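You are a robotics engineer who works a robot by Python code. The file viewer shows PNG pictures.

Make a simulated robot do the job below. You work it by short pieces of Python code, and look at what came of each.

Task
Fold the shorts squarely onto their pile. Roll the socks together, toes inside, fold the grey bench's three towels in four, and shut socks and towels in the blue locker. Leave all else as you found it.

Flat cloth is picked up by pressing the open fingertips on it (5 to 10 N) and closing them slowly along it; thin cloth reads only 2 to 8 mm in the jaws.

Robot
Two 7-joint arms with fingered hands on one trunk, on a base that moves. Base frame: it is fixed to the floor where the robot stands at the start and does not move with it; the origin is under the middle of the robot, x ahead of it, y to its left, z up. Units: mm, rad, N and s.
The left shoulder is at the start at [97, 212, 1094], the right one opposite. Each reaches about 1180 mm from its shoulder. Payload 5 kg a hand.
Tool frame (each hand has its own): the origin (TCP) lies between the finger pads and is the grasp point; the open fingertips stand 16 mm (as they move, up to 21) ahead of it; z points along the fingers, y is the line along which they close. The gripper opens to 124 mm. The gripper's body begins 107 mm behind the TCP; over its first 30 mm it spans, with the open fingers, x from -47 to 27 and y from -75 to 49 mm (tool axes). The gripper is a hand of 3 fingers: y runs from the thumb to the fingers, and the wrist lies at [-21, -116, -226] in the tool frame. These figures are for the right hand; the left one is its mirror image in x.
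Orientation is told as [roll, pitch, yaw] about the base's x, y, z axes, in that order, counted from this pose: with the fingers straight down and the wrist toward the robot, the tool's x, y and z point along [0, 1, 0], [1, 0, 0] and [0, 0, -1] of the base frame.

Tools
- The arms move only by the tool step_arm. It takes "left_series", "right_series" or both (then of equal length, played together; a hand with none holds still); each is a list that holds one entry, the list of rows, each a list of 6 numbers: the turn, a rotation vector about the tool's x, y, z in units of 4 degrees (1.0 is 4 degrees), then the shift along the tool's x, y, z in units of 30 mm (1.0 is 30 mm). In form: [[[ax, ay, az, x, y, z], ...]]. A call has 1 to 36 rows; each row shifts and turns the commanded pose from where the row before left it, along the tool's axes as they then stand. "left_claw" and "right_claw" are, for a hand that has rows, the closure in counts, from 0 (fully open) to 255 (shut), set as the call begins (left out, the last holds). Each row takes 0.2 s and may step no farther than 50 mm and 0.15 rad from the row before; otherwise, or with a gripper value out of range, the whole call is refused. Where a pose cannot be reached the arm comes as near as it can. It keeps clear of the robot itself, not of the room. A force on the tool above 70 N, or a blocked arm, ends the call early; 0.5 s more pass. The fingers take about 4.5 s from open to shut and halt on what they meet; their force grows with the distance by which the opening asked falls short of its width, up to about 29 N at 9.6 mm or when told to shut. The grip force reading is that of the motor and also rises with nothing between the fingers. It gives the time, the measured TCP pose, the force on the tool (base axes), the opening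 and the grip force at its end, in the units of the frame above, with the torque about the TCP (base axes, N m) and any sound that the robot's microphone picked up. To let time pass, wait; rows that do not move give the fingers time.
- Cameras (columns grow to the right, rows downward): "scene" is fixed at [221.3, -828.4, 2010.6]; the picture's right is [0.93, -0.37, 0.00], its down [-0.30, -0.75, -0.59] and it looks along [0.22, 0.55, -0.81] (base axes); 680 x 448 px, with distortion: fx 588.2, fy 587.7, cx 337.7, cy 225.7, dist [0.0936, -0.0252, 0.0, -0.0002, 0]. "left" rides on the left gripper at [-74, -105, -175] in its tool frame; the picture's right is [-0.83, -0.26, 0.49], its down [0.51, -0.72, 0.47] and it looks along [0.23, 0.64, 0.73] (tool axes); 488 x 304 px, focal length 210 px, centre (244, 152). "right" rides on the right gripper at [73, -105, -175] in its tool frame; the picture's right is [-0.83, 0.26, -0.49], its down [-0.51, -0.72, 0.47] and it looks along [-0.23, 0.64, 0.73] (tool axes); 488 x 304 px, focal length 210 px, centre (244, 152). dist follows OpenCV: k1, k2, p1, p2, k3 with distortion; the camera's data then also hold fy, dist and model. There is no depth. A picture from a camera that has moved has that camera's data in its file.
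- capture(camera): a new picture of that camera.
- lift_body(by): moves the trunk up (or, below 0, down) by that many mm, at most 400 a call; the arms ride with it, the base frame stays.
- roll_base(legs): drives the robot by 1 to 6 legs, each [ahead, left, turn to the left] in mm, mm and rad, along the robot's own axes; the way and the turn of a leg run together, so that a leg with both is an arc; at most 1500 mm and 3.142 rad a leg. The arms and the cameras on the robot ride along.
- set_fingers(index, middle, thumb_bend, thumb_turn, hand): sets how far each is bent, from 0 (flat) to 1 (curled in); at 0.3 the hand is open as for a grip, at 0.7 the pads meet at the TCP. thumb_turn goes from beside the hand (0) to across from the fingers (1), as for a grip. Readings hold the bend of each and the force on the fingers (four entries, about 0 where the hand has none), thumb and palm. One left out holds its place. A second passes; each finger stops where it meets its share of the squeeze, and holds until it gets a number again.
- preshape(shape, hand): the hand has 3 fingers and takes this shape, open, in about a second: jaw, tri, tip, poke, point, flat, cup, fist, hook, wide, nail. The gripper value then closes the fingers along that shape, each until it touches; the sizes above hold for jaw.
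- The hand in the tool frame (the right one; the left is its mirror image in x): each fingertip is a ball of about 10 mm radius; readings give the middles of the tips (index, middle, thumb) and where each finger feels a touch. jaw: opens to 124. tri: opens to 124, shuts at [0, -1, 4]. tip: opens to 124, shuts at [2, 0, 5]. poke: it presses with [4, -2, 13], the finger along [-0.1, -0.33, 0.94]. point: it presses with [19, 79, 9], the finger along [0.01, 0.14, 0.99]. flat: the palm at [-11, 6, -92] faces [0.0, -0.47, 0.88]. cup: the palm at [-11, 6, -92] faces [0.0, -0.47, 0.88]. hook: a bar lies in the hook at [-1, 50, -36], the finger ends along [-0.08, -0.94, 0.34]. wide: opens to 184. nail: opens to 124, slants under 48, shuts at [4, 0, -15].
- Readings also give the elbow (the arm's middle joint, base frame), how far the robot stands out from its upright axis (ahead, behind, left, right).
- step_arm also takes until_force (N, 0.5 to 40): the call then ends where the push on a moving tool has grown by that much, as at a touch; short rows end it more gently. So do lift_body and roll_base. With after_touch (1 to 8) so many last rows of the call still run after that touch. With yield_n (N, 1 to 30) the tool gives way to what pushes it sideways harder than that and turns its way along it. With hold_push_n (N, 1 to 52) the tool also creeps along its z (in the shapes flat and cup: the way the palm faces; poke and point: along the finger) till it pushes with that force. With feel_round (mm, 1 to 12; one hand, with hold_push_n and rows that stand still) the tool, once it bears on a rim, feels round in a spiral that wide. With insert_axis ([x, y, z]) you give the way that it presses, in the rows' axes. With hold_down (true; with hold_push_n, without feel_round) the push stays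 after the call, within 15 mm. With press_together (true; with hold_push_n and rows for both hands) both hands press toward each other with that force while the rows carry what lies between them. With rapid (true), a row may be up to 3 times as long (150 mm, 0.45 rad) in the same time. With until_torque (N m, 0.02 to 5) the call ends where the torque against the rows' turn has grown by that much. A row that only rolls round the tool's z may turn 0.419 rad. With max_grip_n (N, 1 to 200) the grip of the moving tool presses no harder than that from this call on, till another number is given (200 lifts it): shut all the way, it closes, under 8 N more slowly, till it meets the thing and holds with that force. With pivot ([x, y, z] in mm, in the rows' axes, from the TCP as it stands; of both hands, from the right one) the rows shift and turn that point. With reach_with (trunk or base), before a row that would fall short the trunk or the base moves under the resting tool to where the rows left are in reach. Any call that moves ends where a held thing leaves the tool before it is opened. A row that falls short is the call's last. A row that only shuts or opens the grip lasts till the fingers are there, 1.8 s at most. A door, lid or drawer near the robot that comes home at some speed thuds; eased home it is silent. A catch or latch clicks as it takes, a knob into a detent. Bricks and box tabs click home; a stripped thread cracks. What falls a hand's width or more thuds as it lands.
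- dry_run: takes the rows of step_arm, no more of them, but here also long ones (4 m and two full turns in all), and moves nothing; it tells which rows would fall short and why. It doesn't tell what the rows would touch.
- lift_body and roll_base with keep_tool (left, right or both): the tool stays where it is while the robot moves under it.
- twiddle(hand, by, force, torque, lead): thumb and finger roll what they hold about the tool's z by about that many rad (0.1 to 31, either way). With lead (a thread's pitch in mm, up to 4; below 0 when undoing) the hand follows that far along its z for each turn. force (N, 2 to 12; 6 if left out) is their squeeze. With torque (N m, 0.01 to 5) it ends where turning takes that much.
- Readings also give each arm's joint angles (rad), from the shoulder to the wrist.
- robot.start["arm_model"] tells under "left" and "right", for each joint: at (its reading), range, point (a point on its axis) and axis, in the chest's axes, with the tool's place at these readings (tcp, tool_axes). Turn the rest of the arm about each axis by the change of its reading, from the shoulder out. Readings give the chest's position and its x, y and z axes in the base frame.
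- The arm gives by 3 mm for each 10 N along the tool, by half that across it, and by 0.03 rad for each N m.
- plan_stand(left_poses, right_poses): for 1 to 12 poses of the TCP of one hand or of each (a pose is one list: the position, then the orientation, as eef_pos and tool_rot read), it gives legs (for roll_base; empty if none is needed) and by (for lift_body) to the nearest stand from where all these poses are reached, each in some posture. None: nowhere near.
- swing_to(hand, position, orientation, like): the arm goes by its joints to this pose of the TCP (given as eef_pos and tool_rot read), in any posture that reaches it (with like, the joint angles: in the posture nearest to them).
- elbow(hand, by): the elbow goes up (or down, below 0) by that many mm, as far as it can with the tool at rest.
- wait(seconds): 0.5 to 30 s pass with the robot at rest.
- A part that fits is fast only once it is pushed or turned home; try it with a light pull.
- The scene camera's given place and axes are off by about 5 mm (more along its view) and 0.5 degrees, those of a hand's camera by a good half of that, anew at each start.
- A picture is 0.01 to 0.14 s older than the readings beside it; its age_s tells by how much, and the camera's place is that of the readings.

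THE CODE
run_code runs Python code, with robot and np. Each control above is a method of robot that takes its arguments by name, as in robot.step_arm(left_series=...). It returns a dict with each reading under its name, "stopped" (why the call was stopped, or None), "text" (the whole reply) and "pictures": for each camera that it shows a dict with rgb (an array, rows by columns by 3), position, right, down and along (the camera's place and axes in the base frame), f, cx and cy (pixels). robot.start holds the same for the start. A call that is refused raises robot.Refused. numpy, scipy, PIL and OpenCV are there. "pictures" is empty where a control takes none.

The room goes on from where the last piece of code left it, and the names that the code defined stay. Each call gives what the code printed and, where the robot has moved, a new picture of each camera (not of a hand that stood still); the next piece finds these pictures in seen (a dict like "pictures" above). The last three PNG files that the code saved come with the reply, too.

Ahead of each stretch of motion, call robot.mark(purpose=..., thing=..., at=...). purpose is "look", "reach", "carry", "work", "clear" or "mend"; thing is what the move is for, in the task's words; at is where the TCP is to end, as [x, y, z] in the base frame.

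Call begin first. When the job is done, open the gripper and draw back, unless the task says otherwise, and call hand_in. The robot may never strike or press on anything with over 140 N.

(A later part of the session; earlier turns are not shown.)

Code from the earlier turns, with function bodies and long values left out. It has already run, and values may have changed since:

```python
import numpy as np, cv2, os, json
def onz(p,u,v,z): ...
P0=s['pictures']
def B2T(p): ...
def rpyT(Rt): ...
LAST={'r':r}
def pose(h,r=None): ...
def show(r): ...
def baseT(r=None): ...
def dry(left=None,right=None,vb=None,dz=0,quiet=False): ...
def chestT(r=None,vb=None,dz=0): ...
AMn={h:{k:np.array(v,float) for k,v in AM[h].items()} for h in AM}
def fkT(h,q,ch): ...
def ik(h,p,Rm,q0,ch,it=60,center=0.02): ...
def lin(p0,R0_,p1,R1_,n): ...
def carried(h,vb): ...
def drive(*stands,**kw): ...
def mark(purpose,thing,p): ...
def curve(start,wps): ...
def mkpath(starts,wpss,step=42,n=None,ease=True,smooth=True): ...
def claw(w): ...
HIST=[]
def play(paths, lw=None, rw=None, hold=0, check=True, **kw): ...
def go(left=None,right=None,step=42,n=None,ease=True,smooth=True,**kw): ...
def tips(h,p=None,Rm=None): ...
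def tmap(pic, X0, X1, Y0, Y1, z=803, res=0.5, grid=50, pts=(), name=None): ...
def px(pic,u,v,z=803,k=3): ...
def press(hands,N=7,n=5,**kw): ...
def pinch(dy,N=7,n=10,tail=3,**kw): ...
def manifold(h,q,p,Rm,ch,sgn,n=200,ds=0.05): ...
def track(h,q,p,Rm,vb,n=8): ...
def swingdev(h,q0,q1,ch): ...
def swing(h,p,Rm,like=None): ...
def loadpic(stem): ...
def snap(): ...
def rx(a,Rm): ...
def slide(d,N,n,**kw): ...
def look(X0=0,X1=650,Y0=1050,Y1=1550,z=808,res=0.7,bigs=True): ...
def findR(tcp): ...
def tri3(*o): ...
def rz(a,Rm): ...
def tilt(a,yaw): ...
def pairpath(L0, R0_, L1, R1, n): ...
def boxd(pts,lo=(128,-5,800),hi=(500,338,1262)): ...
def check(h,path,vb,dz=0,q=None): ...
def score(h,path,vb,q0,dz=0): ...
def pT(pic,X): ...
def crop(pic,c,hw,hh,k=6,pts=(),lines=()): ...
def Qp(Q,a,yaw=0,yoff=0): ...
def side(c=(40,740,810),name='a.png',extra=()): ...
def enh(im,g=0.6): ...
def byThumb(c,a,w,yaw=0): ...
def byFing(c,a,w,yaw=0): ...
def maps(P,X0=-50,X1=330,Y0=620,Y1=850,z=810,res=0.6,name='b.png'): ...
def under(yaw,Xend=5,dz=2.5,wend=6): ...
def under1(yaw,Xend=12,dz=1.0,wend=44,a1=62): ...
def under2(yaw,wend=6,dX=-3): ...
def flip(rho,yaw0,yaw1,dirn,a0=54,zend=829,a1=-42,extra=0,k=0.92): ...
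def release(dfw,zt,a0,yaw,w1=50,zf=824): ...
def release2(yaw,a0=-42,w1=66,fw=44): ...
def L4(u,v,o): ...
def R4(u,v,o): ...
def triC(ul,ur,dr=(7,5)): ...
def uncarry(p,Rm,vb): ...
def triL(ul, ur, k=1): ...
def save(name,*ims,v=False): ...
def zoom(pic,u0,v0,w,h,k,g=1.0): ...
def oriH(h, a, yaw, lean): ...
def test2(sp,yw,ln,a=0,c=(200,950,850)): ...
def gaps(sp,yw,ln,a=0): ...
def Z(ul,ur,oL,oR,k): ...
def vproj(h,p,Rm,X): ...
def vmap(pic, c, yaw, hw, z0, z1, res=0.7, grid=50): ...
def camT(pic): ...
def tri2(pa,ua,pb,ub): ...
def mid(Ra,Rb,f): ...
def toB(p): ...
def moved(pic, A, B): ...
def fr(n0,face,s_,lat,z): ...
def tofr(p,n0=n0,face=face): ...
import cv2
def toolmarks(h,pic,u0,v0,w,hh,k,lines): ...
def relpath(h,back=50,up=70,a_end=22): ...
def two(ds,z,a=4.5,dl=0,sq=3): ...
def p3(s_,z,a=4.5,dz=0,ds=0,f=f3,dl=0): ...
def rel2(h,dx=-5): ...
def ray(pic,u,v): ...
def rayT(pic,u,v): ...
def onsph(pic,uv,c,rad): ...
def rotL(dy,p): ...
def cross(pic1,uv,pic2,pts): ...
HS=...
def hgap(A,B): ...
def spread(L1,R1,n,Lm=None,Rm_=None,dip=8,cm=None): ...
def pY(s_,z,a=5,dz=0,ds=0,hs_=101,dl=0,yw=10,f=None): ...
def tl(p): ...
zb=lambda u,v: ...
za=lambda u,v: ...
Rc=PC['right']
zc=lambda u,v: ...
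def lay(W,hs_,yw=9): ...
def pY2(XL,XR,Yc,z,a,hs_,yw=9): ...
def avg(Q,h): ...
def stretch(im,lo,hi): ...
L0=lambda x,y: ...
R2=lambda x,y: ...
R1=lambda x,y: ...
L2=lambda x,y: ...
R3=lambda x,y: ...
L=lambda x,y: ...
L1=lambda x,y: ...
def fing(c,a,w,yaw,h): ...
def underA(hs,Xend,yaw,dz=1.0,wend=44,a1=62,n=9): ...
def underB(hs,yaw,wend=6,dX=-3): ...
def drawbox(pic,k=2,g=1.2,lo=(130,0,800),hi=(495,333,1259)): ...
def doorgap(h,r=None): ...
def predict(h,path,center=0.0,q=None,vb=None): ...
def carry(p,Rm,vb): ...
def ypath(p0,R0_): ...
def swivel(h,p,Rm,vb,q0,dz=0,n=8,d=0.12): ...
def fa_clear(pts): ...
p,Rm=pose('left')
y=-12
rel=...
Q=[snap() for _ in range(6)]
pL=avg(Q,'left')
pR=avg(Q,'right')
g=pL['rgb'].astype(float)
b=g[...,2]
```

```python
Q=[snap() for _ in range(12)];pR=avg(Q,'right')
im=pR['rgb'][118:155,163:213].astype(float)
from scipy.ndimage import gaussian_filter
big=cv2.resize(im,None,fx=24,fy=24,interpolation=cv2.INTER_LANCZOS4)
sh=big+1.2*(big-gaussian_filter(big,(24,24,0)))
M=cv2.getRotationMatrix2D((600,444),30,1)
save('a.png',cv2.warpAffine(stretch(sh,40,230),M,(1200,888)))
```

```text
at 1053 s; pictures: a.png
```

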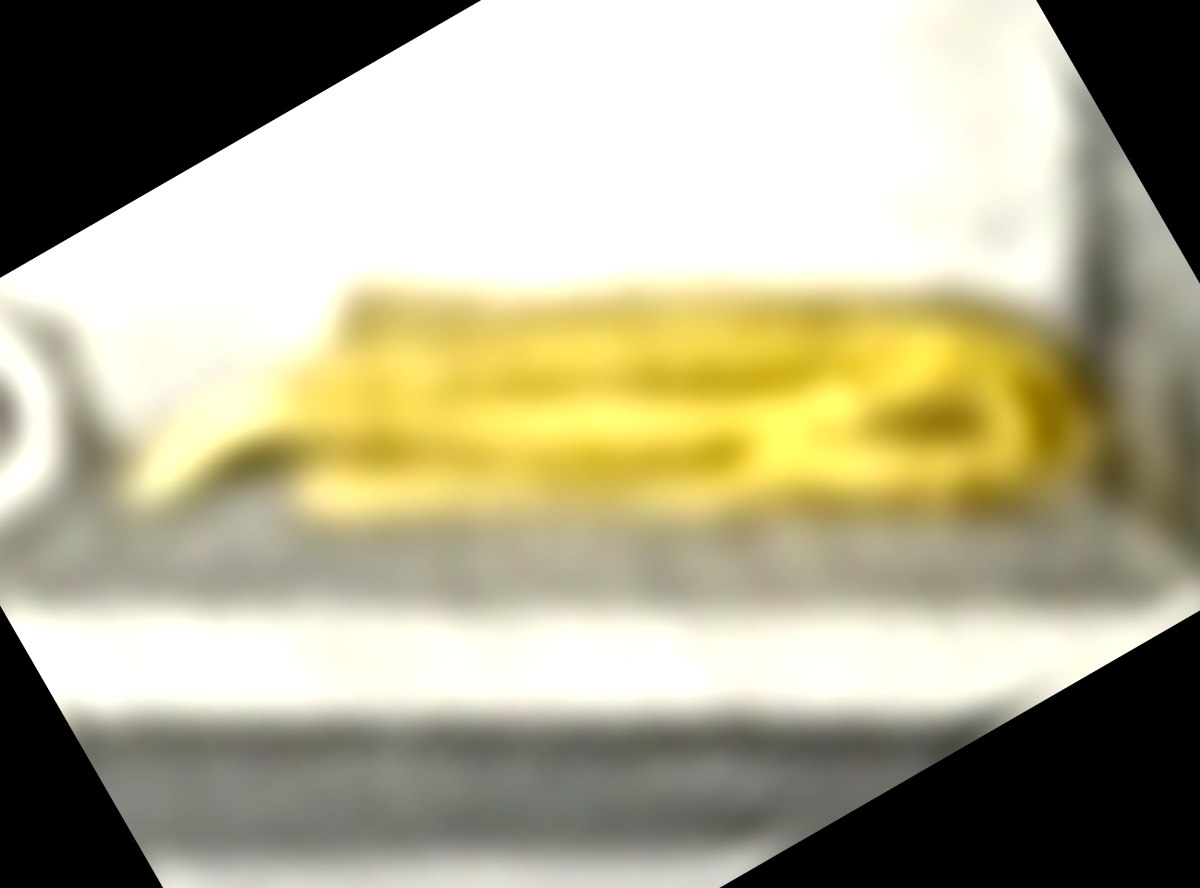

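```python
print(len(HIST),[k for k in HIST[-1]['pictures']])
cands=[]
for i,r_ in enumerate(HIST):
    for h,pc in r_.get('pictures',{}).items():
        if h=='scene':continue
        c=B2T(pc['position']);d=np.linalg.norm(c-[490,1308,820])
        W=toB([490,1308,820.])
        if (W-pc['position'])@np.array(pc['along'])<0.5*d: continue
        u,v=pT(pc,[490,1308,820])[0]
        if 40<u<450 and 30<v<280 and d<750: cands.append((r_['time'],i,h,round(d),round(u),round(v)))
print(cands[-40:])
```

```text
237 []
[]
at 1053 s; pictures: none, as the robot has not moved
```

```python
def walk(o,name,depth=0):
    if isinstance(o,dict):
        if 'rgb' in o and 'position' in o: yield name,o
        elif depth<3:
            for k,v in list(o.items())[:50]: yield from walk(v,f'{name}[{k!r}]',depth+1)
    elif isinstance(o,(list,tuple)) and depth<3 and len(o)<40:
        for k,v in enumerate(o): yield from walk(v,f'{name}[{k}]',depth+1)
cands=[]
for nme,val in list(globals().items()):
    if nme.startswith('_') or nme in('HIST','cands'):continue
    for nm,pc in walk(val,nme):
        if pc['rgb'].shape[1]!=488:continue
        c=B2T(pc['position']);d=np.linalg.norm(c-[490,1308,820]);W=toB([490,1308,820.])
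        if (W-pc['position'])@np.array(pc['along'])<0.4*d: continue
        u,v=pT(pc,[490,1308,820])[0]
        if 10<u<480 and 10<v<295 and d<1000: cands.append((nm,pc,round(d),round(u),round(v)))
print([(c[0],*c[2:]) for c in cands])
th=[]
for nm,pc,d,u,v in cands[:24]:
    t=tmap(pc,370,610,1150,1470,z=812,res=1.3,grid=0);cv2.putText(t,nm[:26],(3,14),cv2.FONT_HERSHEY_SIMPLEX,0.45,(255,0,0),1);th.append(t)
while len(th)%6: th.append(th[-1]*0)
if th: save('a.png',*[np.hstack(th[i:i+6]) for i in range(0,len(th),6)],v=True)
```

```text
[("P1['left']", 673, 101, 148), ("P2['right']", 752, 91, 136), ("P3['left']", 945, 240, 211), ("P5['right']", 568, 278, 106), ("P5['left']", 285, 219, 223), ('pc', 635, 143, 35), ("P6['left']", 390, 308, 214), ("P6['right']", 641, 269, 133), ("P7['left']", 330, 203, 212), ("P7['right']", 524, 270, 74), ("P8['left']", 237, 283, 128), ("P8['right']", 520, 340, 98), ('Rc', 756, 248, 219), ("Pm['right']", 510, 237, 188), ('Pv', 473, 167, 186), ("PA['right']", 752, 91, 136), ("PB['right']", 739, 238, 200), ("PC['right']", 756, 248, 219), ('A2', 767, 278, 176), ("Ps[0]['right']", 752, 91, 136), ("Ps[1]['right']", 752, 91, 136), ("Ps[2]['right']", 752, 91, 136), ("Ps[3]['right']", 752, 91, 136), ("Ps2[0]['left']", 673, 101, 148), ("Ps2[1]['left']", 673, 101, 148), ("Ps2[2]['left']", 673, 101, 148)]
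at 1053 s; pictures: a.png
```

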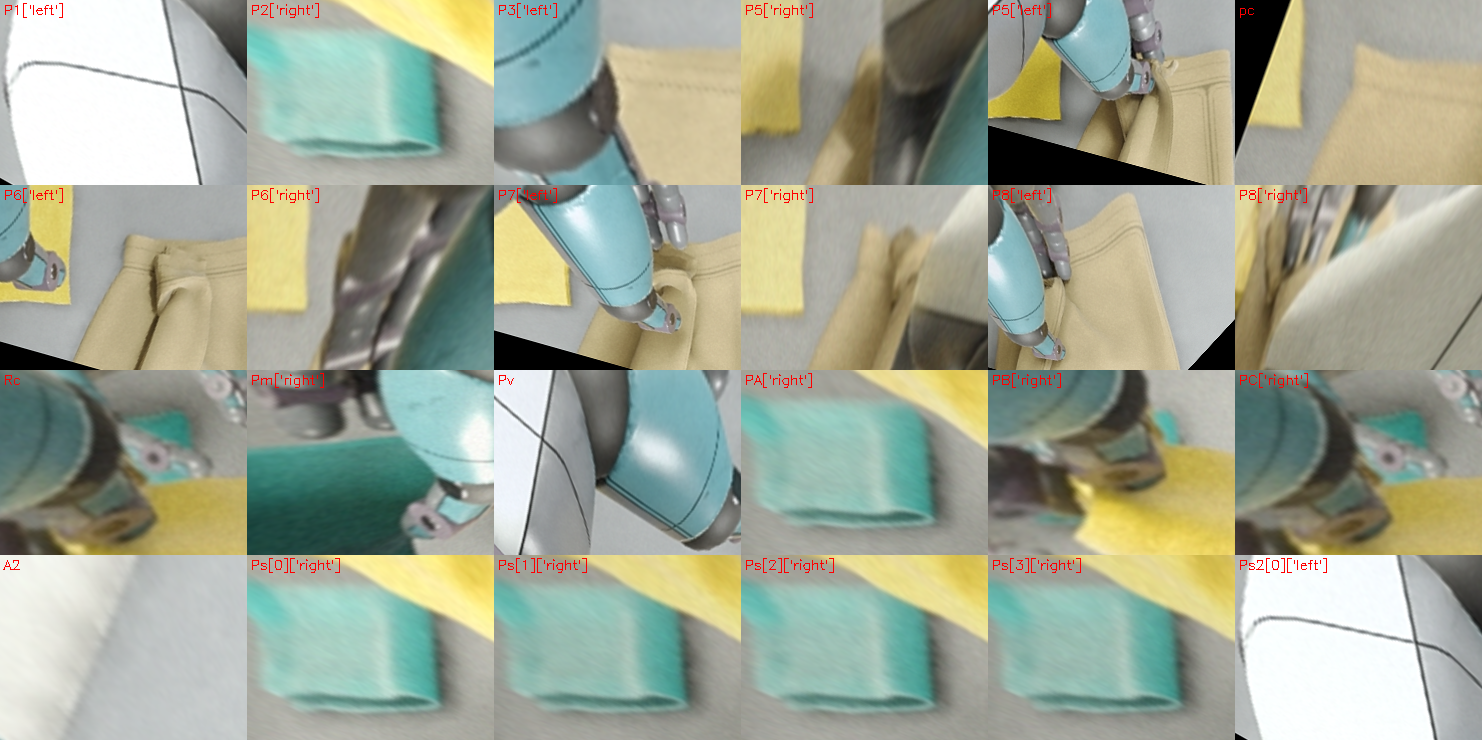

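```python
def trailer(P,th0,d=70.,rg2=(207**2+140**2)/12*0.85):
    # P: pull-point polyline; th: direction from pull point to packet centre (deg)
    L=d+rg2/d;th=np.radians(th0);out=[th0]
    for a,b in zip(P[:-1],P[1:]):
        for k in range(5):
            v=(b-a)/5;th+=-(np.array([-np.sin(th),np.cos(th)])@v)/L
        out.append(np.degrees(th))
    return np.array(out)
cp=np.array([[490,1379.],[400,1335],[280,1292],[160,1280],[60,1288]])
s_=np.r_[0,np.cumsum(np.linalg.norm(np.diff(cp,axis=0),axis=1))]
from scipy.interpolate import CubicSpline
P=CubicSpline(s_,cp)(np.linspace(0,s_[-1],21));th=trailer(P,-90.)
print(np.c_[P,th].round()[::2])
cp=np.array([[490,1379.],[400,1379],[280,1372],[160,1365],[60,1365]])
s_=np.r_[0,np.cumsum(np.linalg.norm(np.diff(cp,axis=0),axis=1))]
P=CubicSpline(s_,cp)(np.linspace(0,s_[-1],21));th=trailer(P,-90.)
print(np.c_[P,th].round()[::2])
ch=chestT();print(fkT('right',np.array(LAST['r']['right_joint angles']),ch)[0].round(), LAST['r']['trunk travel left (down, up)'])
```

```text
[[ 490. 1379.  -90.]
 [ 450. 1359.  -72.]
 [ 410. 1339.  -53.]
 [ 368. 1321.  -35.]
 [ 326. 1305.  -20.]
 [ 283. 1293.  -10.]
 [ 239. 1285.   -4.]
 [ 194. 1281.   -2.]
 [ 149. 1280.   -1.]
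 [ 104. 1283.   -2.]
 [  60. 1288.   -3.]]
[[ 490. 1379.  -90.]
 [ 447. 1380.  -72.]
 [ 404. 1379.  -55.]
 [ 361. 1377.  -41.]
 [ 318. 1375.  -29.]
 [ 275. 1372.  -20.]
 [ 232. 1369.  -14.]
 [ 189. 1366.   -9.]
 [ 146. 1365.   -6.]
 [ 103. 1364.   -4.]
 [  60. 1365.   -3.]]
[[-558.  169. 1292.]
 [-573.   86. 1292.]
 [-581.  -53. 1259.]
 [-596. -371. 1147.]
 [-577. -269. 1044.]
 [-542.  -14.  890.]
 [-487.  -14.  887.]] [-481.0, 82.0]
at 1053 s; pictures: none, as the robot has not moved
```

```python
cp=np.array([[490,1379.],[400,1337],[280,1298],[160,1286],[60,1286]])
s_=np.r_[0,np.cumsum(np.linalg.norm(np.diff(cp,axis=0),axis=1))]
P=CubicSpline(s_,cp)(np.linspace(0,s_[-1],11));th=trailer(P,-90.)
def tealpath():
    pa=[fing((*P[0],900),0,50,-80,'right')]
    pa+=[fing((*p_,825),0,50,t_+10,'right') for p_,t_ in zip(P,th)]
    pa+=[fing((60-50*f,P[-1][1],825),62*f,44,10,'right') for f in(0.33,0.66,1)]
    pa+=[(np.array([15,P[-1][1],1045.]),tilt(68,10))]
    return pa
TP=tealpath()
lo,hi=AMn['right']['range'].T
def scan(vb,dz=0,q0=(1.2,0.5,-1.3,1.0,-0.5,-0.5,1.2),verbose=False):
    ch=chestT(vb=vb,dz=dz);q=np.array(q0);w=0;mm=9
    for i,(p_,R_) in enumerate(TP):
        q,e,er,pts=ik('right',p_,R_,q,ch,center=0.02 if i==0 else 0.005)
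        w=max(w,e+er*200);mm=min(mm,np.minimum(q-lo,hi-q).min())
        if verbose: print(p_.round(),np.round(q,2).tolist(),round(e),pts[3].round())
    return round(w),round(mm,2)
for X in(-520,-560):
  for Y in(1400,1500,1600):
    print(X,Y,[(a,scan((X,Y,a))) for a in(10,0,-15)])
```

```text
-520 1400 [(10, (42, np.float64(0.0))), (0, (526, np.float64(0.0))), (-15, (240, np.float64(0.0)))]
-520 1500 [(10, (540, np.float64(0.0))), (0, (520, np.float64(0.0))), (-15, (484, np.float64(0.0)))]
-520 1600 [(10, (0, np.float64(0.06))), (0, (30, np.float64(0.1))), (-15, (457, np.float64(0.0)))]
-560 1400 [(10, (524, np.float64(0.0))), (0, (500, np.float64(0.0))), (-15, (464, np.float64(0.0)))]
-560 1500 [(10, (514, np.float64(0.0))), (0, (493, np.float64(0.0))), (-15, (458, np.float64(0.0)))]
-560 1600 [(10, (481, np.float64(0.0))), (0, (464, np.float64(0.0))), (-15, (432, np.float64(0.0)))]
at 1053 s; pictures: none, as the robot has not moved
```

```python
def scan(vb,dz=0,verbose=False):
    ch=chestT(vb=vb,dz=dz);q=np.array([1.1,0.6,-1.2,1.8,-0.3,-1.0,1.3])
    q,*_=ik('right',*TP[11],q,ch,center=0.02);q11=q.copy();res={}
    for i in range(11,-1,-1):
        q,e,er,pts=ik('right',*TP[i],q,ch,center=0.0,it=25);res[i]=(q,e+200*er,pts)
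    q=q11
    for i in range(12,len(TP)):
        q,e,er,pts=ik('right',*TP[i],q,ch,center=0.0,it=25);res[i]=(q,e+200*er,pts)
    if verbose:
        for i in sorted(res): print(TP[i][0].round(),np.round(res[i][0],2).tolist(),round(res[i][1]),res[i][2][3].round(),res[i][2][5].round())
    return round(max(v[1] for v in res.values())),round(float(min(np.minimum(v[0]-lo,hi-v[0]).min() for v in res.values())),2)
for dz in(0,-120):
 for X in(-400,-460,-520):
  for Y in(1400,1500,1600):
    print(dz,X,Y,[(a,scan((X,Y,a),dz)) for a in(10,0,-15)])
```

```text
0 -400 1400 [(10, (67, 0.0)), (0, (56, 0.0)), (-15, (32, 0.0))]
0 -400 1500 [(10, (56, 0.0)), (0, (49, 0.0)), (-15, (28, 0.0))]
0 -400 1600 [(10, (18, 0.0)), (0, (15, 0.0)), (-15, (0, 0.01))]
0 -460 1400 [(10, (48, 0.0)), (0, (31, 0.0)), (-15, (77, 0.0))]
0 -460 1500 [(10, (38, 0.0)), (0, (25, 0.0)), (-15, (41, 0.0))]
0 -460 1600 [(10, (1, 0.0)), (0, (0, 0.02)), (-15, (27, 0.0))]
0 -520 1400 [(10, (41, 0.0)), (0, (80, 0.0)), (-15, (126, 0.0))]
0 -520 1500 [(10, (11, 0.0)), (0, (46, 0.02)), (-15, (147, 0.0))]
0 -520 1600 [(10, (0, 0.06)), (0, (29, 0.0)), (-15, (86, 0.0))]
-120 -400 1400 [(10, (170, 0.0)), (0, (154, 0.0)), (-15, (123, 0.0))]
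-120 -400 1500 [(10, (152, 0.0)), (0, (143, 0.0)), (-15, (115, 0.0))]
-120 -400 1600 [(10, (97, 0.0)), (0, (93, 0.0)), (-15, (72, 0.0))]
-120 -460 1400 [(10, (143, 0.0)), (0, (122, 0.0)), (-15, (81, 0.0))]
-120 -460 1500 [(10, (126, 0.0)), (0, (110, 0.0)), (-15, (129, 0.0))]
-120 -460 1600 [(10, (75, 0.0)), (0, (65, 0.0)), (-15, (36, 0.0))]
-120 -520 1400 [(10, (107, 0.0)), (0, (79, 0.0)), (-15, (108, 0.0))]
-120 -520 1500 [(10, (91, 0.0)), (0, (69, 0.0)), (-15, (107, 0.0))]
-120 -520 1600 [(10, (44, 0.0)), (0, (29, 0.0)), (-15, (66, 0.0))]
at 1053 s; pictures: none, as the robot has not moved
```

```python
last=None
for r_ in HIST:
    if 'robot x, y, heading' not in r_: continue
    b=baseT(r_).round()
    if last is None or np.abs(b-last).max()>15: print(r_['time'],b,'chest',round(r_['chest position'][2]));last=b
E=np.array([B2T(r_['left_elbow']) for r_ in HIST if 'left_elbow' in r_]);print(E[np.argsort(-E[:,1])[:4]].round())
cp=np.array([[490,1379.],[410,1318],[290,1252],[170,1222],[60,1224]])
s_=np.r_[0,np.cumsum(np.linalg.norm(np.diff(cp,axis=0),axis=1))]
P=CubicSpline(s_,cp)(np.linspace(0,s_[-1],11));th=trailer(P,-90.);print(np.c_[P,th].round())
TP=tealpath()
for dz in(0,-60):
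 for X in(-430,-470,-510):
  for Y in(1450,1520,1600):
    print(dz,X,Y,[(a,scan((X,Y,a),dz)) for a in(20,10,0,-10)])
```

```text
26.7 [-364. 1332.  -25.] chest 1300
49.8 [-397. 1353.   -1.] chest 1300
166.6 [-352. 1124.   46.] chest 1299
182.0 [-311. 1020.  -39.] chest 1300
215.9 [-654.  688.  -16.] chest 1301
364.0 [-314. 1362.    0.] chest 1300
407.8 [-603.  991.   -0.] chest 1301
438.9 [-320. 1017.   -8.] chest 1300
594.8 [-322. 1230.  -18.] chest 1299
649.8 [-320. 1014.   -8.] chest 1298
981.5 [-611. 1040.   -0.] chest 1299
1015.4 [-561.  621.  -12.] chest 1298
1042.4 [-593.  303.  -10.] chest 1299
[[   5. 1891. 1222.]
 [  40. 1857. 1249.]
 [  11. 1856. 1141.]
 [  25. 1837. 1138.]]
[[ 490. 1379.  -90.]
 [ 453. 1350.  -73.]
 [ 415. 1322.  -53.]
 [ 376. 1296.  -33.]
 [ 335. 1272.  -17.]
 [ 292. 1253.   -5.]
 [ 247. 1237.    3.]
 [ 201. 1227.    6.]
 [ 154. 1221.    6.]
 [ 107. 1220.    5.]
 [  60. 1224.    2.]]
0 -430 1450 [(20, (48, 0.0)), (10, (45, 0.0)), (0, (36, 0.0)), (-10, (83, 0.0))]
0 -430 1520 [(20, (18, 0.0)), (10, (19, 0.0)), (0, (13, 0.0)), (-10, (0, 0.0))]
0 -430 1600 [(20, (0, 0.0)), (10, (0, 0.01)), (0, (0, 0.07)), (-10, (0, 0.1))]
0 -470 1450 [(20, (37, 0.0)), (10, (30, 0.0)), (0, (18, 0.0)), (-10, (59, 0.0))]
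0 -470 1520 [(20, (8, 0.0)), (10, (5, 0.0)), (0, (0, 0.01)), (-10, (33, 0.0))]
0 -470 1600 [(20, (0, 0.03)), (10, (0, 0.09)), (0, (0, 0.11)), (-10, (18, 0.0))]
0 -510 1450 [(20, (22, 0.0)), (10, (15, 0.0)), (0, (56, 0.01)), (-10, (88, 0.0))]
0 -510 1520 [(20, (0, 0.02)), (10, (0, 0.03)), (0, (34, 0.0)), (-10, (74, 0.0))]
0 -510 1600 [(20, (0, 0.13)), (10, (0, 0.13)), (0, (19, 0.0)), (-10, (59, 0.01))]
-60 -430 1450 [(20, (95, 0.0)), (10, (92, 0.0)), (0, (82, 0.0)), (-10, (65, 0.0))]
-60 -430 1520 [(20, (60, 0.0)), (10, (61, 0.0)), (0, (54, 0.0)), (-10, (40, 0.0))]
-60 -430 1600 [(20, (9, 0.0)), (10, (14, 0.0)), (0, (10, 0.0)), (-10, (0, 0.0))]
-60 -470 1450 [(20, (82, 0.0)), (10, (75, 0.0)), (0, (61, 0.0)), (-10, (93, 0.0))]
-60 -470 1520 [(20, (49, 0.0)), (10, (46, 0.0)), (0, (35, 0.0)), (-10, (20, 0.0))]
-60 -470 1600 [(20, (0, 0.0)), (10, (0, 0.0)), (0, (0, 0.02)), (-10, (7, 0.0))]
-60 -510 1450 [(20, (65, 0.0)), (10, (55, 0.0)), (0, (40, 0.0)), (-10, (105, 0.0))]
-60 -510 1520 [(20, (33, 0.0)), (10, (27, 0.0)), (0, (21, 0.0)), (-10, (62, 0.02))]
-60 -510 1600 [(20, (0, 0.0)), (10, (0, 0.04)), (0, (6, 0.0)), (-10, (46, 0.0))]
at 1053 s; pictures: none, as the robot has not moved
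```

```python
cp=np.array([[490,1379.],[400,1335],[280,1292],[160,1279],[60,1280]])
s_=np.r_[0,np.cumsum(np.linalg.norm(np.diff(cp,axis=0),axis=1))]
P=CubicSpline(s_,cp)(np.linspace(0,s_[-1],11));th=trailer(P,-90.)
TP=tealpath()
def scan2(vb,idx,seed,verbose=False):
    ch=chestT(vb=vb);q=np.array([1.1,0.6,-1.2,1.8,-0.3,-1.0,1.3])
    q,*_=ik('right',*TP[seed],q,ch,center=0.02);qs=q.copy();res={}
    for seq in ([i for i in idx if i<=seed][::-1],[i for i in idx if i>seed]):
        q=qs
        for i in seq:
            q,e,er,pts=ik('right',*TP[i],q,ch,center=0.0,it=25);res[i]=(q,e+200*er,pts)
    if verbose:
        for i in sorted(res): print(TP[i][0].round(),np.round(res[i][0],2).tolist(),round(res[i][1]),res[i][2][3].round(),res[i][2][5].round())
    return round(max(v[1] for v in res.values())),round(float(min(np.minimum(v[0]-lo,hi-v[0]).min() for v in res.values())),2)
for X in(-350,-400,-450):
  for Y in(1300,1380):
    print(X,Y,[(a,scan2((X,Y,a),range(0,9),7)) for a in(20,10,0)])
for X in(-620,-660):
  for Y in(1300,1380):
    print(X,Y,[(a,scan2((X,Y,a),range(7,16),11)) for a in(10,0,-10)])
i0=[i for i,r_ in enumerate(HIST) if 981<r_['time']<1015]
for i in i0: print(HIST[i]['time'],pose('right',HIST[i])[0].round(),np.round(HIST[i]['right_joint angles'],2).tolist(),HIST[i]['right_width'])
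```

```text
-350 1300 [(20, (0, 0.0)), (10, (0, 0.0)), (0, (0, 0.0))]
-350 1380 [(20, (0, 0.0)), (10, (0, 0.0)), (0, (0, 0.01))]
-400 1300 [(20, (0, 0.0)), (10, (0, 0.0)), (0, (8, 0.0))]
-400 1380 [(20, (0, 0.0)), (10, (0, 0.0)), (0, (0, 0.04))]
-450 1300 [(20, (0, 0.03)), (10, (17, 0.02)), (0, (58, 0.0))]
-450 1380 [(20, (0, 0.0)), (10, (0, 0.09)), (0, (21, 0.01))]
-620 1300 [(10, (0, 0.15)), (0, (0, 0.22)), (-10, (0, 0.3))]
-620 1380 [(10, (0, 0.11)), (0, (0, 0.18)), (-10, (0, 0.26))]
-660 1300 [(10, (0, 0.22)), (0, (0, 0.3)), (-10, (0, 0.38))]
-660 1380 [(10, (0, 0.19)), (0, (0, 0.26)), (-10, (0, 0.34))]
981.5 [270. 900. 876.] [1.64, 0.64, -1.48, 1.43, 0.88, -0.94, 0.8] 49.2
982.8 [271. 912. 836.] [1.59, 0.6, -1.48, 1.38, 0.84, -0.91, 0.81] 49.2
993.2 [ 27. 946. 828.] [1.38, 0.82, -1.44, 2.06, 0.49, -1.21, 1.19] 50.4
995.6 [ -9. 948. 798.] [0.87, 0.82, -1.48, 1.95, -1.31, -1.19, 2.02] 44.0
998.3 [ -5. 949. 819.] [0.9, 0.86, -1.44, 2.06, -1.08, -1.13, 1.86] 2.8
1001.9 [ -5. 950. 968.] [0.96, 0.92, -1.4, 2.24, -1.19, -1.2, 1.81] 0.2
1004.2 [ -22.  909. 1046.] [1.06, 1.18, -1.36, 2.38, -1.18, -0.96, 2.02] 0.2
at 1053 s; pictures: none, as the robot has not moved
```

```python
print(scan2((-430,1380,6),range(0,9),7,True))
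print(scan2((-630,1340,-4),range(6,16),11,True))
print(np.c_[P,th].round())
print(LAST['r']['left_joint angles'],LAST['r']['right_joint angles'])
```

```text
[ 488. 1414.  904.] [1.54, -0.02, -0.92, 0.73, 0.21, -1.94, 1.95] 0 [  89. 1264. 1120.] [ 447. 1525. 1130.]
[ 488. 1414.  830.] [1.5, -0.07, -0.94, 0.59, 0.2, -1.8, 1.98] 0 [  77. 1285. 1104.] [ 447. 1525. 1055.]
[ 437. 1392.  830.] [1.35, 0.17, -1.0, 1.14, 0.22, -1.87, 1.82] 0 [  56. 1166. 1037.] [ 364. 1484. 1055.]
[ 387. 1366.  830.] [1.27, 0.37, -1.06, 1.49, 0.27, -1.79, 1.64] 0 [  28. 1071. 1017.] [ 287. 1429. 1055.]
[ 338. 1339.  830.] [1.22, 0.55, -1.09, 1.74, 0.33, -1.65, 1.46] 0 [  -3.  990. 1020.] [ 224. 1368. 1055.]
[ 293. 1315.  830.] [1.18, 0.7, -1.11, 1.91, 0.38, -1.5, 1.31] 0 [ -35.  925. 1033.] [ 175. 1314. 1055.]
[ 248. 1297.  830.] [1.15, 0.82, -1.13, 2.03, 0.42, -1.38, 1.22] 0 [ -65.  879. 1049.] [ 133. 1275. 1055.]
[ 204. 1285.  830.] [1.11, 0.9, -1.14, 2.14, 0.42, -1.33, 1.18] 0 [ -90.  847. 1061.] [  91. 1252. 1055.]
[ 159. 1279.  830.] [1.07, 0.96, -1.16, 2.24, 0.39, -1.32, 1.19] 0 [-111.  827. 1068.] [  48. 1240. 1055.]
(0, 0.07)
[ 248. 1297.  830.] [1.41, 0.33, -1.2, 1.32, 0.54, -1.16, 0.91] 0 [-194.  976. 1063.] [ 133. 1275. 1055.]
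[ 204. 1285.  830.] [1.38, 0.43, -1.21, 1.48, 0.57, -1.16, 0.86] 0 [-216.  933. 1057.] [  91. 1252. 1055.]
[ 159. 1279.  830.] [1.35, 0.5, -1.22, 1.62, 0.56, -1.17, 0.87] 0 [-238.  902. 1052.] [  48. 1240. 1055.]
[ 114. 1277.  830.] [1.31, 0.56, -1.23, 1.75, 0.54, -1.21, 0.92] 0 [-258.  879. 1046.] [   4. 1236. 1055.]
[  69. 1277.  830.] [1.27, 0.6, -1.23, 1.87, 0.5, -1.26, 0.97] 0 [-277.  861. 1040.] [ -41. 1237. 1055.]
[  25. 1278.  830.] [1.24, 0.64, -1.24, 1.98, 0.45, -1.31, 1.03] 0 [-294.  848. 1034.] [ -86. 1238. 1055.]
[  12. 1278.  818.] [1.07, 0.71, -1.28, 2.09, -0.07, -1.13, 1.22] 0 [-357.  824.  999.] [-169. 1225.  989.]
[  -0. 1279.  807.] [0.86, 0.72, -1.26, 2.06, -0.7, -0.98, 1.5] 0 [-425.  824.  957.] [-228. 1217.  902.]
[  -9. 1281.  799.] [0.71, 0.67, -1.23, 1.89, -1.38, -0.97, 1.93] 0 [-471.  847.  920.] [-255. 1216.  802.]
[  15. 1280. 1045.] [0.86, 0.73, -1.08, 2.27, -0.99, -0.98, 1.52] 0 [-420.  819.  964.] [-230. 1215. 1022.]
(0, 0.25)
[[ 490. 1379.  -90.]
 [ 450. 1359.  -72.]
 [ 410. 1339.  -53.]
 [ 368. 1321.  -35.]
 [ 326. 1305.  -20.]
 [ 283. 1293.  -10.]
 [ 239. 1285.   -4.]
 [ 195. 1280.   -1.]
 [ 150. 1279.   -0.]
 [ 105. 1279.   -0.]
 [  60. 1280.   -1.]]
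[1.147, 0.374, -1.07, 1.843, -0.354, -1.358, 1.211] [0.852, 1.311, -1.953, 2.367, -1.485, -1.429, 2.107]
at 1053 s; pictures: none, as the robot has not moved
```

```python
cands=[];seenpos=set()
for nme,val in list(globals().items()):
    if nme.startswith('_') or nme in('HIST','cands'):continue
    for nm,pc in walk(val,nme):
        if pc['rgb'].shape[1]!=488:continue
        key=tuple(np.round(pc['position'],-1))
        if key in seenpos: continue
        sc_=0
        for X in([-300,2100,0],[-200,2100,800],[0,2000,800],[0,2100,0],[-300,2300,0]):
            W=toB(np.array(X,float));d=np.linalg.norm(W-pc['position'])
            if (W-pc['position'])@np.array(pc['along'])<0.4*d: continue
            u,v=pT(pc,X)[0]
            isR="right" in nm
            if (0<u<(250 if isR else 488)) and 0<v<304 and (isR or 'left' not in nm or u>250 or v<80): sc_+=1
        if sc_: cands.append((sc_,nm,pc));seenpos.add(key)
cands.sort(key=lambda a:-a[0]);print([(a,b) for a,b,c in cands])
th_=[]
for s,nm,pc in cands[:9]:
    t=pc['rgb'].copy()
    for X,col in(([-300,2100,0],(255,0,0)),([-200,2100,1000],(0,255,0)),([0,1790,800],(0,0,255))):
        u,v=pT(pc,X)[0]
        if abs(u)<2000 and abs(v)<2000: cv2.circle(t,(int(u),int(v)),4,col,-1)
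    cv2.putText(t,nm[:26],(3,14),cv2.FONT_HERSHEY_SIMPLEX,0.45,(255,0,0),1);th_.append(t)
while len(th_)%3: th_.append(th_[-1]*0)
if th_: save('a.png',*[np.hstack(th_[i:i+3]) for i in range(0,len(th_),3)],v=True)
```

```text
[(5, 'Rc'), (5, "Pm['right']"), (5, "PB['right']"), (3, "P9['right']"), (2, "P0['right']"), (2, "P0['left']"), (2, 'A2')]
at 1053 s; pictures: a.png
```

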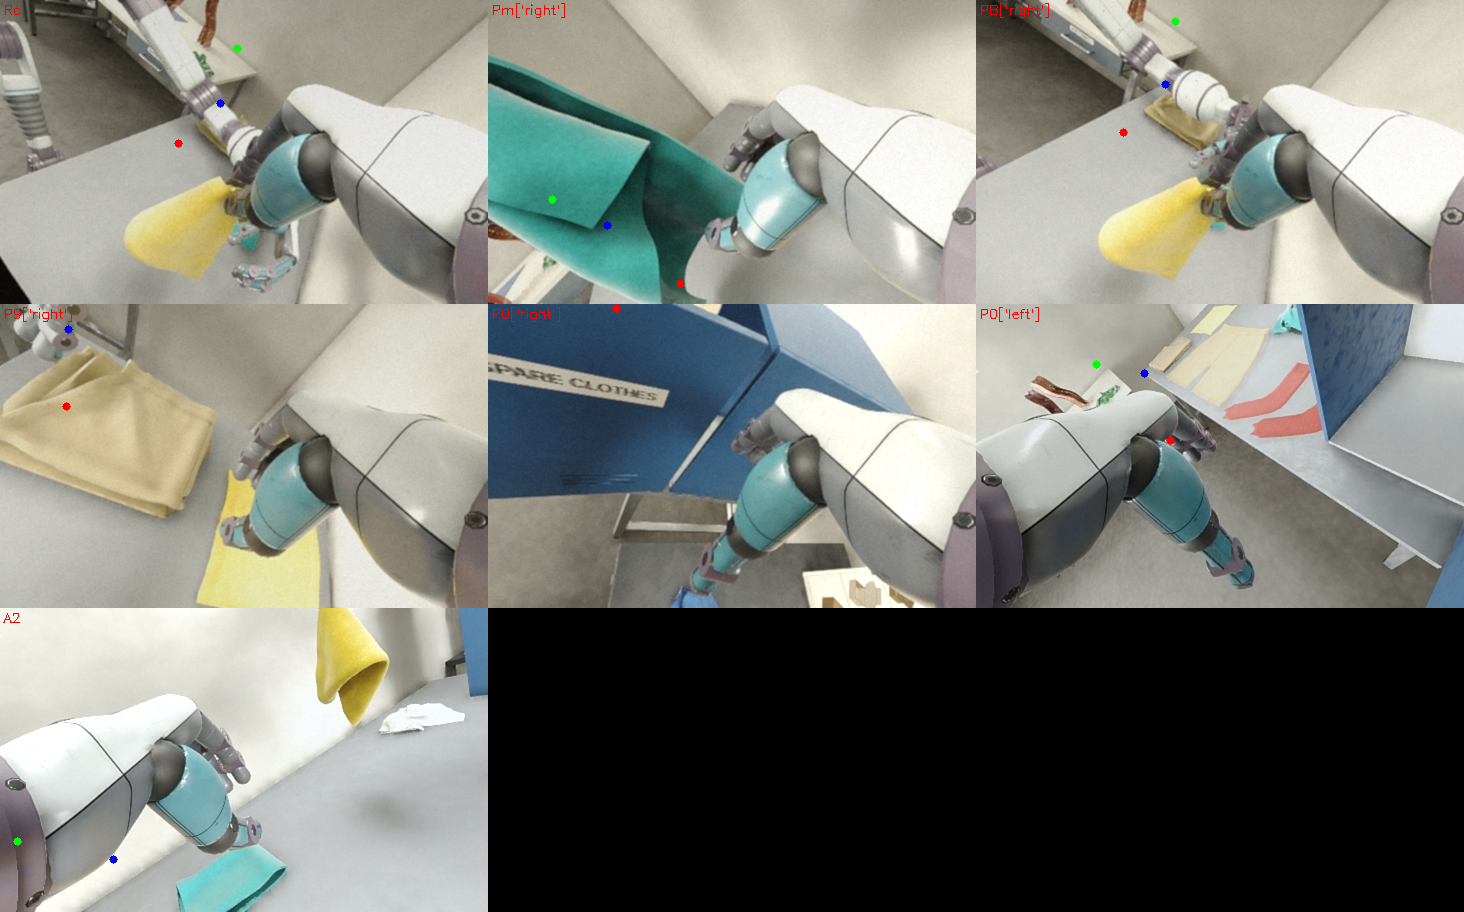

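```python
save('a.png',zoom(Rc,60,0,240,150,6,0.9))
save('b.png',zoom(P0['left'],20,30,180,110,8,1.0))
print(B2T(Rc['position']),B2T(P0['left']['position']))
```

```text
[ 402.   817.3 1388. ] [-133.    63.2 1397.6]
at 1053 s; pictures: a.png, b.png
```

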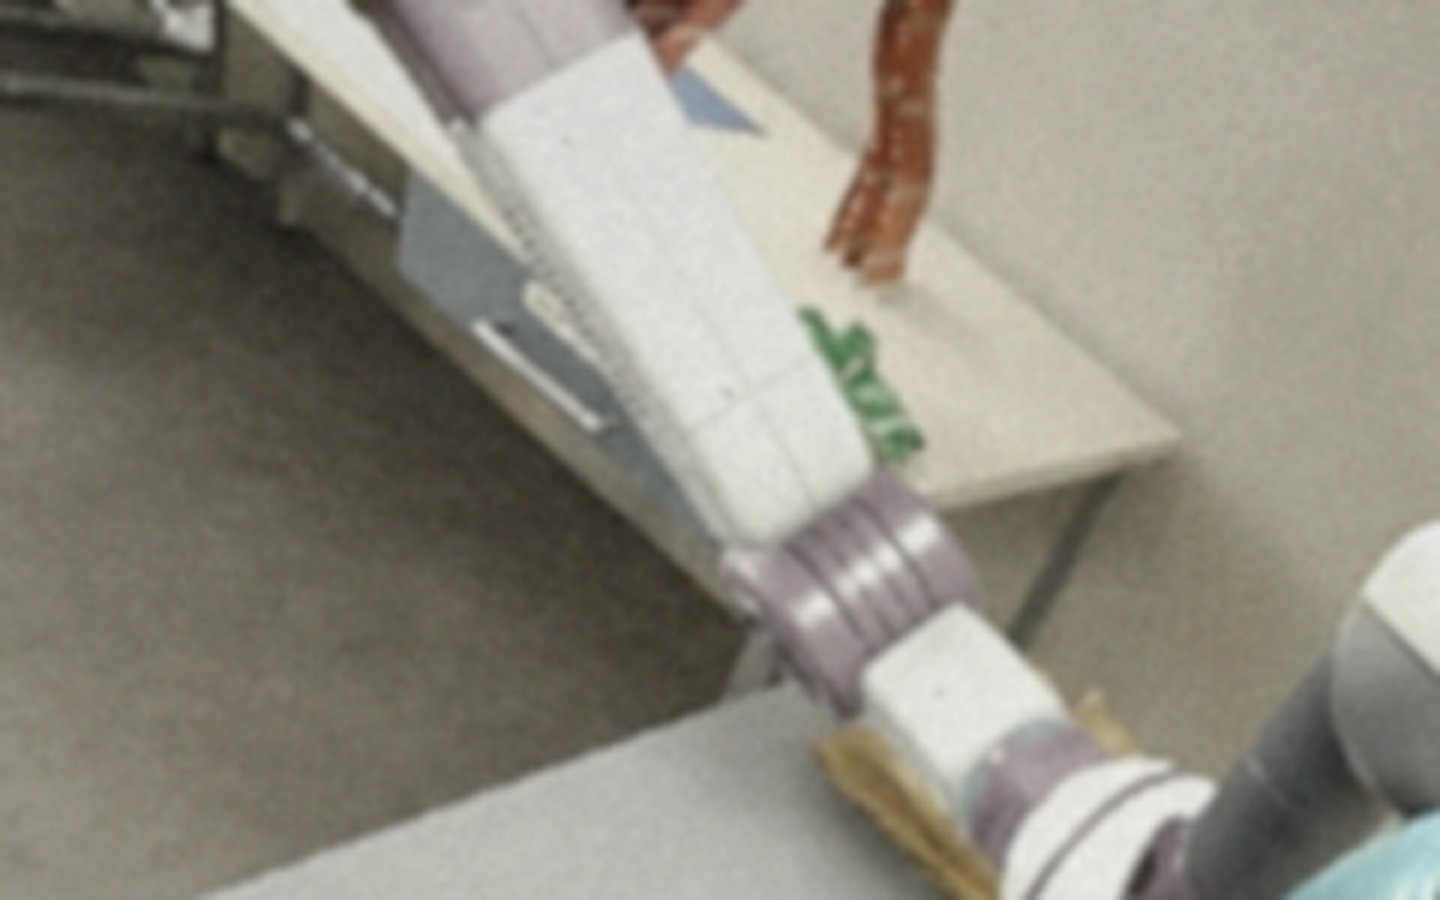

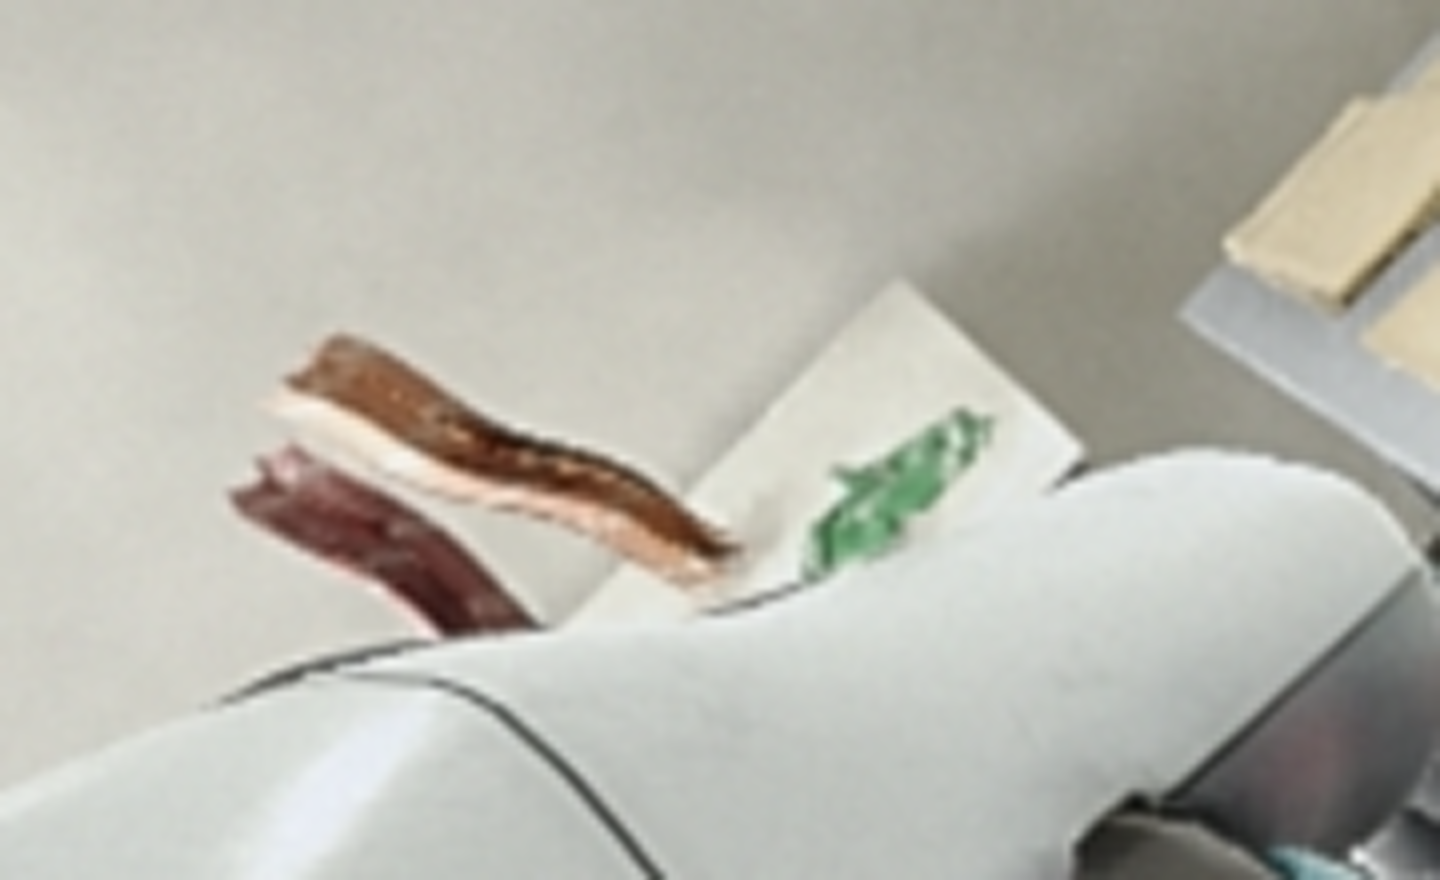

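```python
A_=lambda u,v:(60+u/6,v/6);B_=lambda u,v:(20+u/8,30+v/8)
print('far corner',tri2(Rc,A_(1180,433),P0['left'],B_(898,278)))
print('tall foot',tri2(Rc,A_(880,278),P0['left'],B_(730,555)))
print('green',tri2(Rc,A_(910,445),P0['left'],B_(975,415)))
for z in(700,750,800,850):
    print(z,'near corner',B2T(onz(P0['left'],*B_(1085,452),z)).round(),'front edge',B2T(onz(Rc,*A_(240,10),z)).round(),B2T(onz(Rc,*A_(520,245),z)).round())
```

```text
far corner (array([-164.5, 2556.9,  813.6]), [2.5, 2.5])
tall foot (array([-527. , 2286.4,  810.1]), [4.4, 4.4])
green (array([-209.2, 1949.7,  825.8]), [2.8, 2.8])
700 near corner [-166. 2028.  700.] front edge [-1185.  1915.   700.] [-741. 1936.  700.]
750 near corner [-164. 1887.  750.] front edge [-1070.  1835.   750.] [-658. 1855.  750.]
800 near corner [-162. 1746.  800.] front edge [-955. 1756.  800.] [-575. 1773.  800.]
850 near corner [-159. 1605.  850.] front edge [-839. 1676.  850.] [-492. 1692.  850.]
at 1053 s; pictures: none, as the robot has not moved
```

```python
def best_start(vb):
    # swivel the start pose for the best joint margin
    ch=chestT(vb=vb);q=np.array([1.5,-0.07,-0.94,0.7,0.2,-1.8,1.98])
    q,e,er,pts=ik('right',*TP[1],q,ch,center=0.0)
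    out=[(0,q,e,pts)]+swivel('right',*TP[1],vb,q,n=6,d=0.2)
    out=[(round(float(np.minimum(q-lo,hi-q).min()),2),k,np.round(q,2).tolist(),pts[3].round()) for k,q,e,pts in out if e<1]
    return max(out,key=lambda a:a[0]) if out else None
for vb in((-340,1340,0),(-340,1340,10),(-380,1340,5),(-380,1340,12),(-420,1340,12),(-420,1340,20)):
    print(vb,scan2(vb,range(0,8),7),best_start(vb))
print(scan2((-400,1345,10),range(0,8),7,True))
```

```text
(-340, 1340, 0) (0, 0.0) (0.21, 6, [1.7, -0.06, -1.7, 0.89, 1.0, -1.79, 2.38], array([ 177., 1192., 1169.]))
(-340, 1340, 10) (0, 0.0) (0.34, 6, [1.87, 0.15, -2.01, 1.08, 1.33, -1.67, 2.55], array([ 228., 1185., 1236.]))
(-380, 1340, 5) (0, 0.0) (0.26, 6, [1.71, -0.0, -1.7, 0.78, 1.01, -1.75, 2.32], array([ 154., 1214., 1173.]))
(-380, 1340, 12) (0, 0.0) (0.21, 6, [1.7, 0.19, -1.65, 0.94, 1.0, -1.8, 2.39], array([ 182., 1188., 1169.]))
(-420, 1340, 12) (0, 0.0) (0.29, 6, [1.72, 0.1, -1.69, 0.72, 1.02, -1.72, 2.27], array([ 138., 1231., 1175.]))
(-420, 1340, 20) (0, 0.0) (0.23, 6, [1.7, 0.33, -1.62, 0.91, 1.0, -1.77, 2.36], array([ 169., 1200., 1171.]))
[ 488. 1414.  904.] [1.58, 0.12, -1.16, 0.91, 0.53, -2.01, 2.15] 0 [ 141. 1204. 1130.] [ 447. 1525. 1130.]
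[ 488. 1414.  830.] [1.42, 0.02, -0.89, 0.8, 0.17, -1.93, 2.03] 0 [ 107. 1240. 1068.] [ 447. 1525. 1055.]
[ 437. 1392.  830.] [1.3, 0.22, -0.96, 1.26, 0.2, -1.96, 1.87] 0 [  87. 1140. 1018.] [ 364. 1484. 1055.]
[ 387. 1366.  830.] [1.22, 0.41, -1.02, 1.58, 0.25, -1.87, 1.69] 0 [  63. 1050. 1003.] [ 287. 1429. 1055.]
[ 338. 1339.  830.] [1.17, 0.58, -1.06, 1.82, 0.3, -1.73, 1.52] 0 [  36.  970. 1008.] [ 224. 1368. 1055.]
[ 293. 1315.  830.] [1.12, 0.73, -1.08, 1.99, 0.34, -1.58, 1.38] 0 [   8.  905. 1023.] [ 175. 1314. 1055.]
[ 248. 1297.  830.] [1.09, 0.84, -1.1, 2.12, 0.37, -1.47, 1.3] 0 [ -19.  859. 1040.] [ 133. 1275. 1055.]
[ 204. 1285.  830.] [1.05, 0.92, -1.12, 2.22, 0.36, -1.41, 1.27] 0 [ -41.  829. 1053.] [  91. 1252. 1055.]
(0, 0.0)
at 1053 s; pictures: none, as the robot has not moved
```

```python
VA=(-400,1340,8)
Lp=uncarry((70,1620,1130),tilt(22,-30),VA);print(Lp[0],rpyT(Lp[1]))
Rp=(np.array([-95,120,965.]),tilt(30,-25))
wl=[((60,200,1020),tilt(34,-12)),Lp];wr=[((-260,40,880),tilt(45,-6)),Rp]
pa=mkpath([pose('left'),pose('right')],[wl,wr],step=45)
print([hgap(a,b)[0] for a,b in zip(*pa)])
predict('left',pa[0][1::3]+pa[0][-1:]);predict('right',pa[1][1::3]+pa[1][-1:])
print(dry(left=pa[0],right=pa[1],quiet=True))
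q=np.array(LAST['r']['left_joint angles'])
for p_,R_ in pa[0]: q,e,er,pts=ik('left',p_,R_,q,chestT(),center=0)
print('L elbow at A',carry(pts[3],np.eye(3),VA)[0],'R at A',carry(*Rp,VA)[0])
```

```text
[ -58.9  423.4 1130. ] [  0.  -22.  -48.1]
[265, 238, 210, 191, 182, 181, 193, 213, 217, 213, 220, 206, 197]
[153. 147. 980.] [1.12, 0.42, -1.07, 1.99, -0.32, -1.42, 1.17] err 0 elb [-160.  613.  970.] door 223 Lwall 222 hand R/L/floor (106, 133, 147)
[  61.  199. 1020.] [1.07, 0.56, -1.04, 2.29, -0.21, -1.53, 1.1] err 0 elb [-180.  677.  978.] door 307 Lwall 285 hand R/L/floor None
[  -3.  275. 1063.] [1.1, 0.86, -0.92, 2.51, 0.21, -1.34, 1.02] err 5 elb [-207.  802. 1056.] door 429 Lwall 313 hand R/L/floor None
[ -48.  376. 1110.] [1.27, 1.37, -0.91, 2.51, 0.89, -0.78, 0.74] err 23 elb [-310.  941. 1233.] door 566 Lwall 347 hand R/L/floor None
[ -59.  423. 1130.] [1.34, 1.57, -0.94, 2.51, 1.21, -0.61, 0.46] err 11 elb [-379.  968. 1293.] door 621 Lwall 388 hand R/L/floor None
[-290.   15.  847.] [0.86, 1.3, -1.94, 2.42, -1.43, -1.44, 2.04] err 0 elb [-592. -370. 1144.] door 324 Lwall 739 hand R/L/floor None
[-260.   40.  880.] [0.91, 1.23, -1.91, 2.51, -1.24, -1.5, 1.89] err 6 elb [-565. -361. 1120.] door 298 Lwall 691 hand R/L/floor None
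[-210.   70.  914.] [1.1, 0.99, -1.92, 2.51, -0.95, -1.75, 1.77] err 35 elb [-462. -321. 1064.] door 227 Lwall 601 hand R/L/floor None
[-132.  105.  950.] [1.23, 0.76, -1.66, 2.51, -0.45, -1.99, 1.62] err 26 elb [-353. -261. 1044.] door 123 Lwall 477 hand R/L/floor None
[-95. 120. 965.] [1.16, 0.7, -1.42, 2.51, -0.34, -2.01, 1.48] err 3 elb [-350. -239. 1019.] door 109 Lwall 443 hand R/L/floor None
left hand would fall short: row 8, 9, 10, 11, 12, 13 (row 8: joint 4 at its end (1 is at the shoulder); short by 9.0 mm and 0.017 rad; the last pose is in reach with the trunk moved by 50.0 mm; with reach_with the robot looks for a place from which the rows are in reach)
right hand would fall short: row 5, 6, 7, 8, 9, 10, 11, 12, 13 (row 5: joint 4 at its end (1 is at the shoulder); short by 10.0 mm and 0.017 rad; the last pose is in reach with the trunk moved by 50.0 mm; with reach_with the robot looks for a place from which the rows are in reach)
L elbow at A [-402.9 2038.3 1292.8] R at A [ 129.9 1320.4  965. ]
at 1053 s; pictures: scene
```

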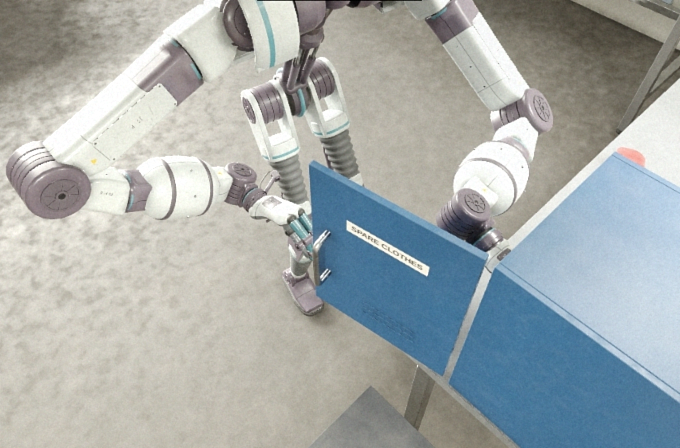

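```python
Lp=uncarry((150,1610,1050),tilt(30,-22),VA);print(Lp[0],rpyT(Lp[1]))
Rp=(np.array([-268,25,915.]),tilt(70,0))
wl=[((75,215,1010),tilt(36,-15)),Lp];wr=[(pose('right')[0]*0.5+Rp[0]*0.5,tilt(60,0)),Rp]
pa=mkpath([pose('left'),pose('right')],[wl,wr],step=45)
print([hgap(a,b)[0] for a,b in zip(*pa)])
predict('left',pa[0][1::3]+pa[0][-1:]);predict('right',pa[1][1::3]+pa[1][-1:])
print(dry(left=pa[0],right=pa[1],quiet=True))
q=np.array(LAST['r']['left_joint angles'])
for p_,R_ in pa[0]: q,e,er,pts=ik('left',p_,R_,q,chestT(),center=0)
print('L elbow at A',carry(pts[3],np.eye(3),VA)[0],'R at A',carry(*Rp,VA)[0])
# fingertip clearance to the locker's left wall on the way out
for p_,R_ in pa[0]:
    a=p_+(HS[:,:3]*[-1,1,1])@R_.T
    d=np.linalg.norm(np.maximum(np.maximum(np.array([130,321])-a[:,:2],a[:,:2]-np.array([495,333])),0),axis=1)-HS[:,3];print(round(d.min()),end=' ')
```

```text
[  14.   389.1 1050. ] [  0.  -30.  -40.1]
[266, 244, 228, 226, 240, 270, 311, 358, 400, 423]
[151. 153. 981.] [1.12, 0.45, -1.07, 2.0, -0.32, -1.4, 1.18] err 0 elb [-162.  624.  972.] door 234 Lwall 222 hand R/L/floor (112, 127, 147)
[  67.  227. 1014.] [1.06, 0.69, -1.02, 2.32, -0.16, -1.36, 1.12] err 0 elb [-196.  733.  999.] door 352 Lwall 272 hand R/L/floor None
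[  21.  336. 1041.] [1.03, 1.15, -0.91, 2.47, 0.23, -0.91, 1.06] err 0 elb [-275.  895. 1128.] door 509 Lwall 316 hand R/L/floor None
[  14.  389. 1050.] [1.04, 1.37, -0.89, 2.45, 0.41, -0.62, 0.98] err 0 elb [-325.  942. 1207.] door 575 Lwall 346 hand R/L/floor None
[-291.   10.  847.] [0.85, 1.3, -1.95, 2.37, -1.53, -1.46, 2.11] err 0 elb [-594. -370. 1144.] door 327 Lwall 748 hand R/L/floor None
[-280.   17.  878.] [0.85, 1.28, -1.94, 2.36, -1.63, -1.52, 2.1] err 0 elb [-589. -367. 1136.] door 321 Lwall 739 hand R/L/floor None
[-271.   23.  905.] [0.86, 1.26, -1.92, 2.36, -1.71, -1.57, 2.09] err 0 elb [-582. -364. 1128.] door 313 Lwall 728 hand R/L/floor None
[-268.   25.  915.] [0.86, 1.25, -1.92, 2.35, -1.74, -1.59, 2.09] err 0 elb [-580. -363. 1124.] door 309 Lwall 723 hand R/L/floor None
every row is in reach
L elbow at A [-343.7 2031.  1208.6] R at A [  -5.1 1176.4  915. ]
127 117 108 95 79 64 58 65 76 85
at 1053 s; pictures: scene
```

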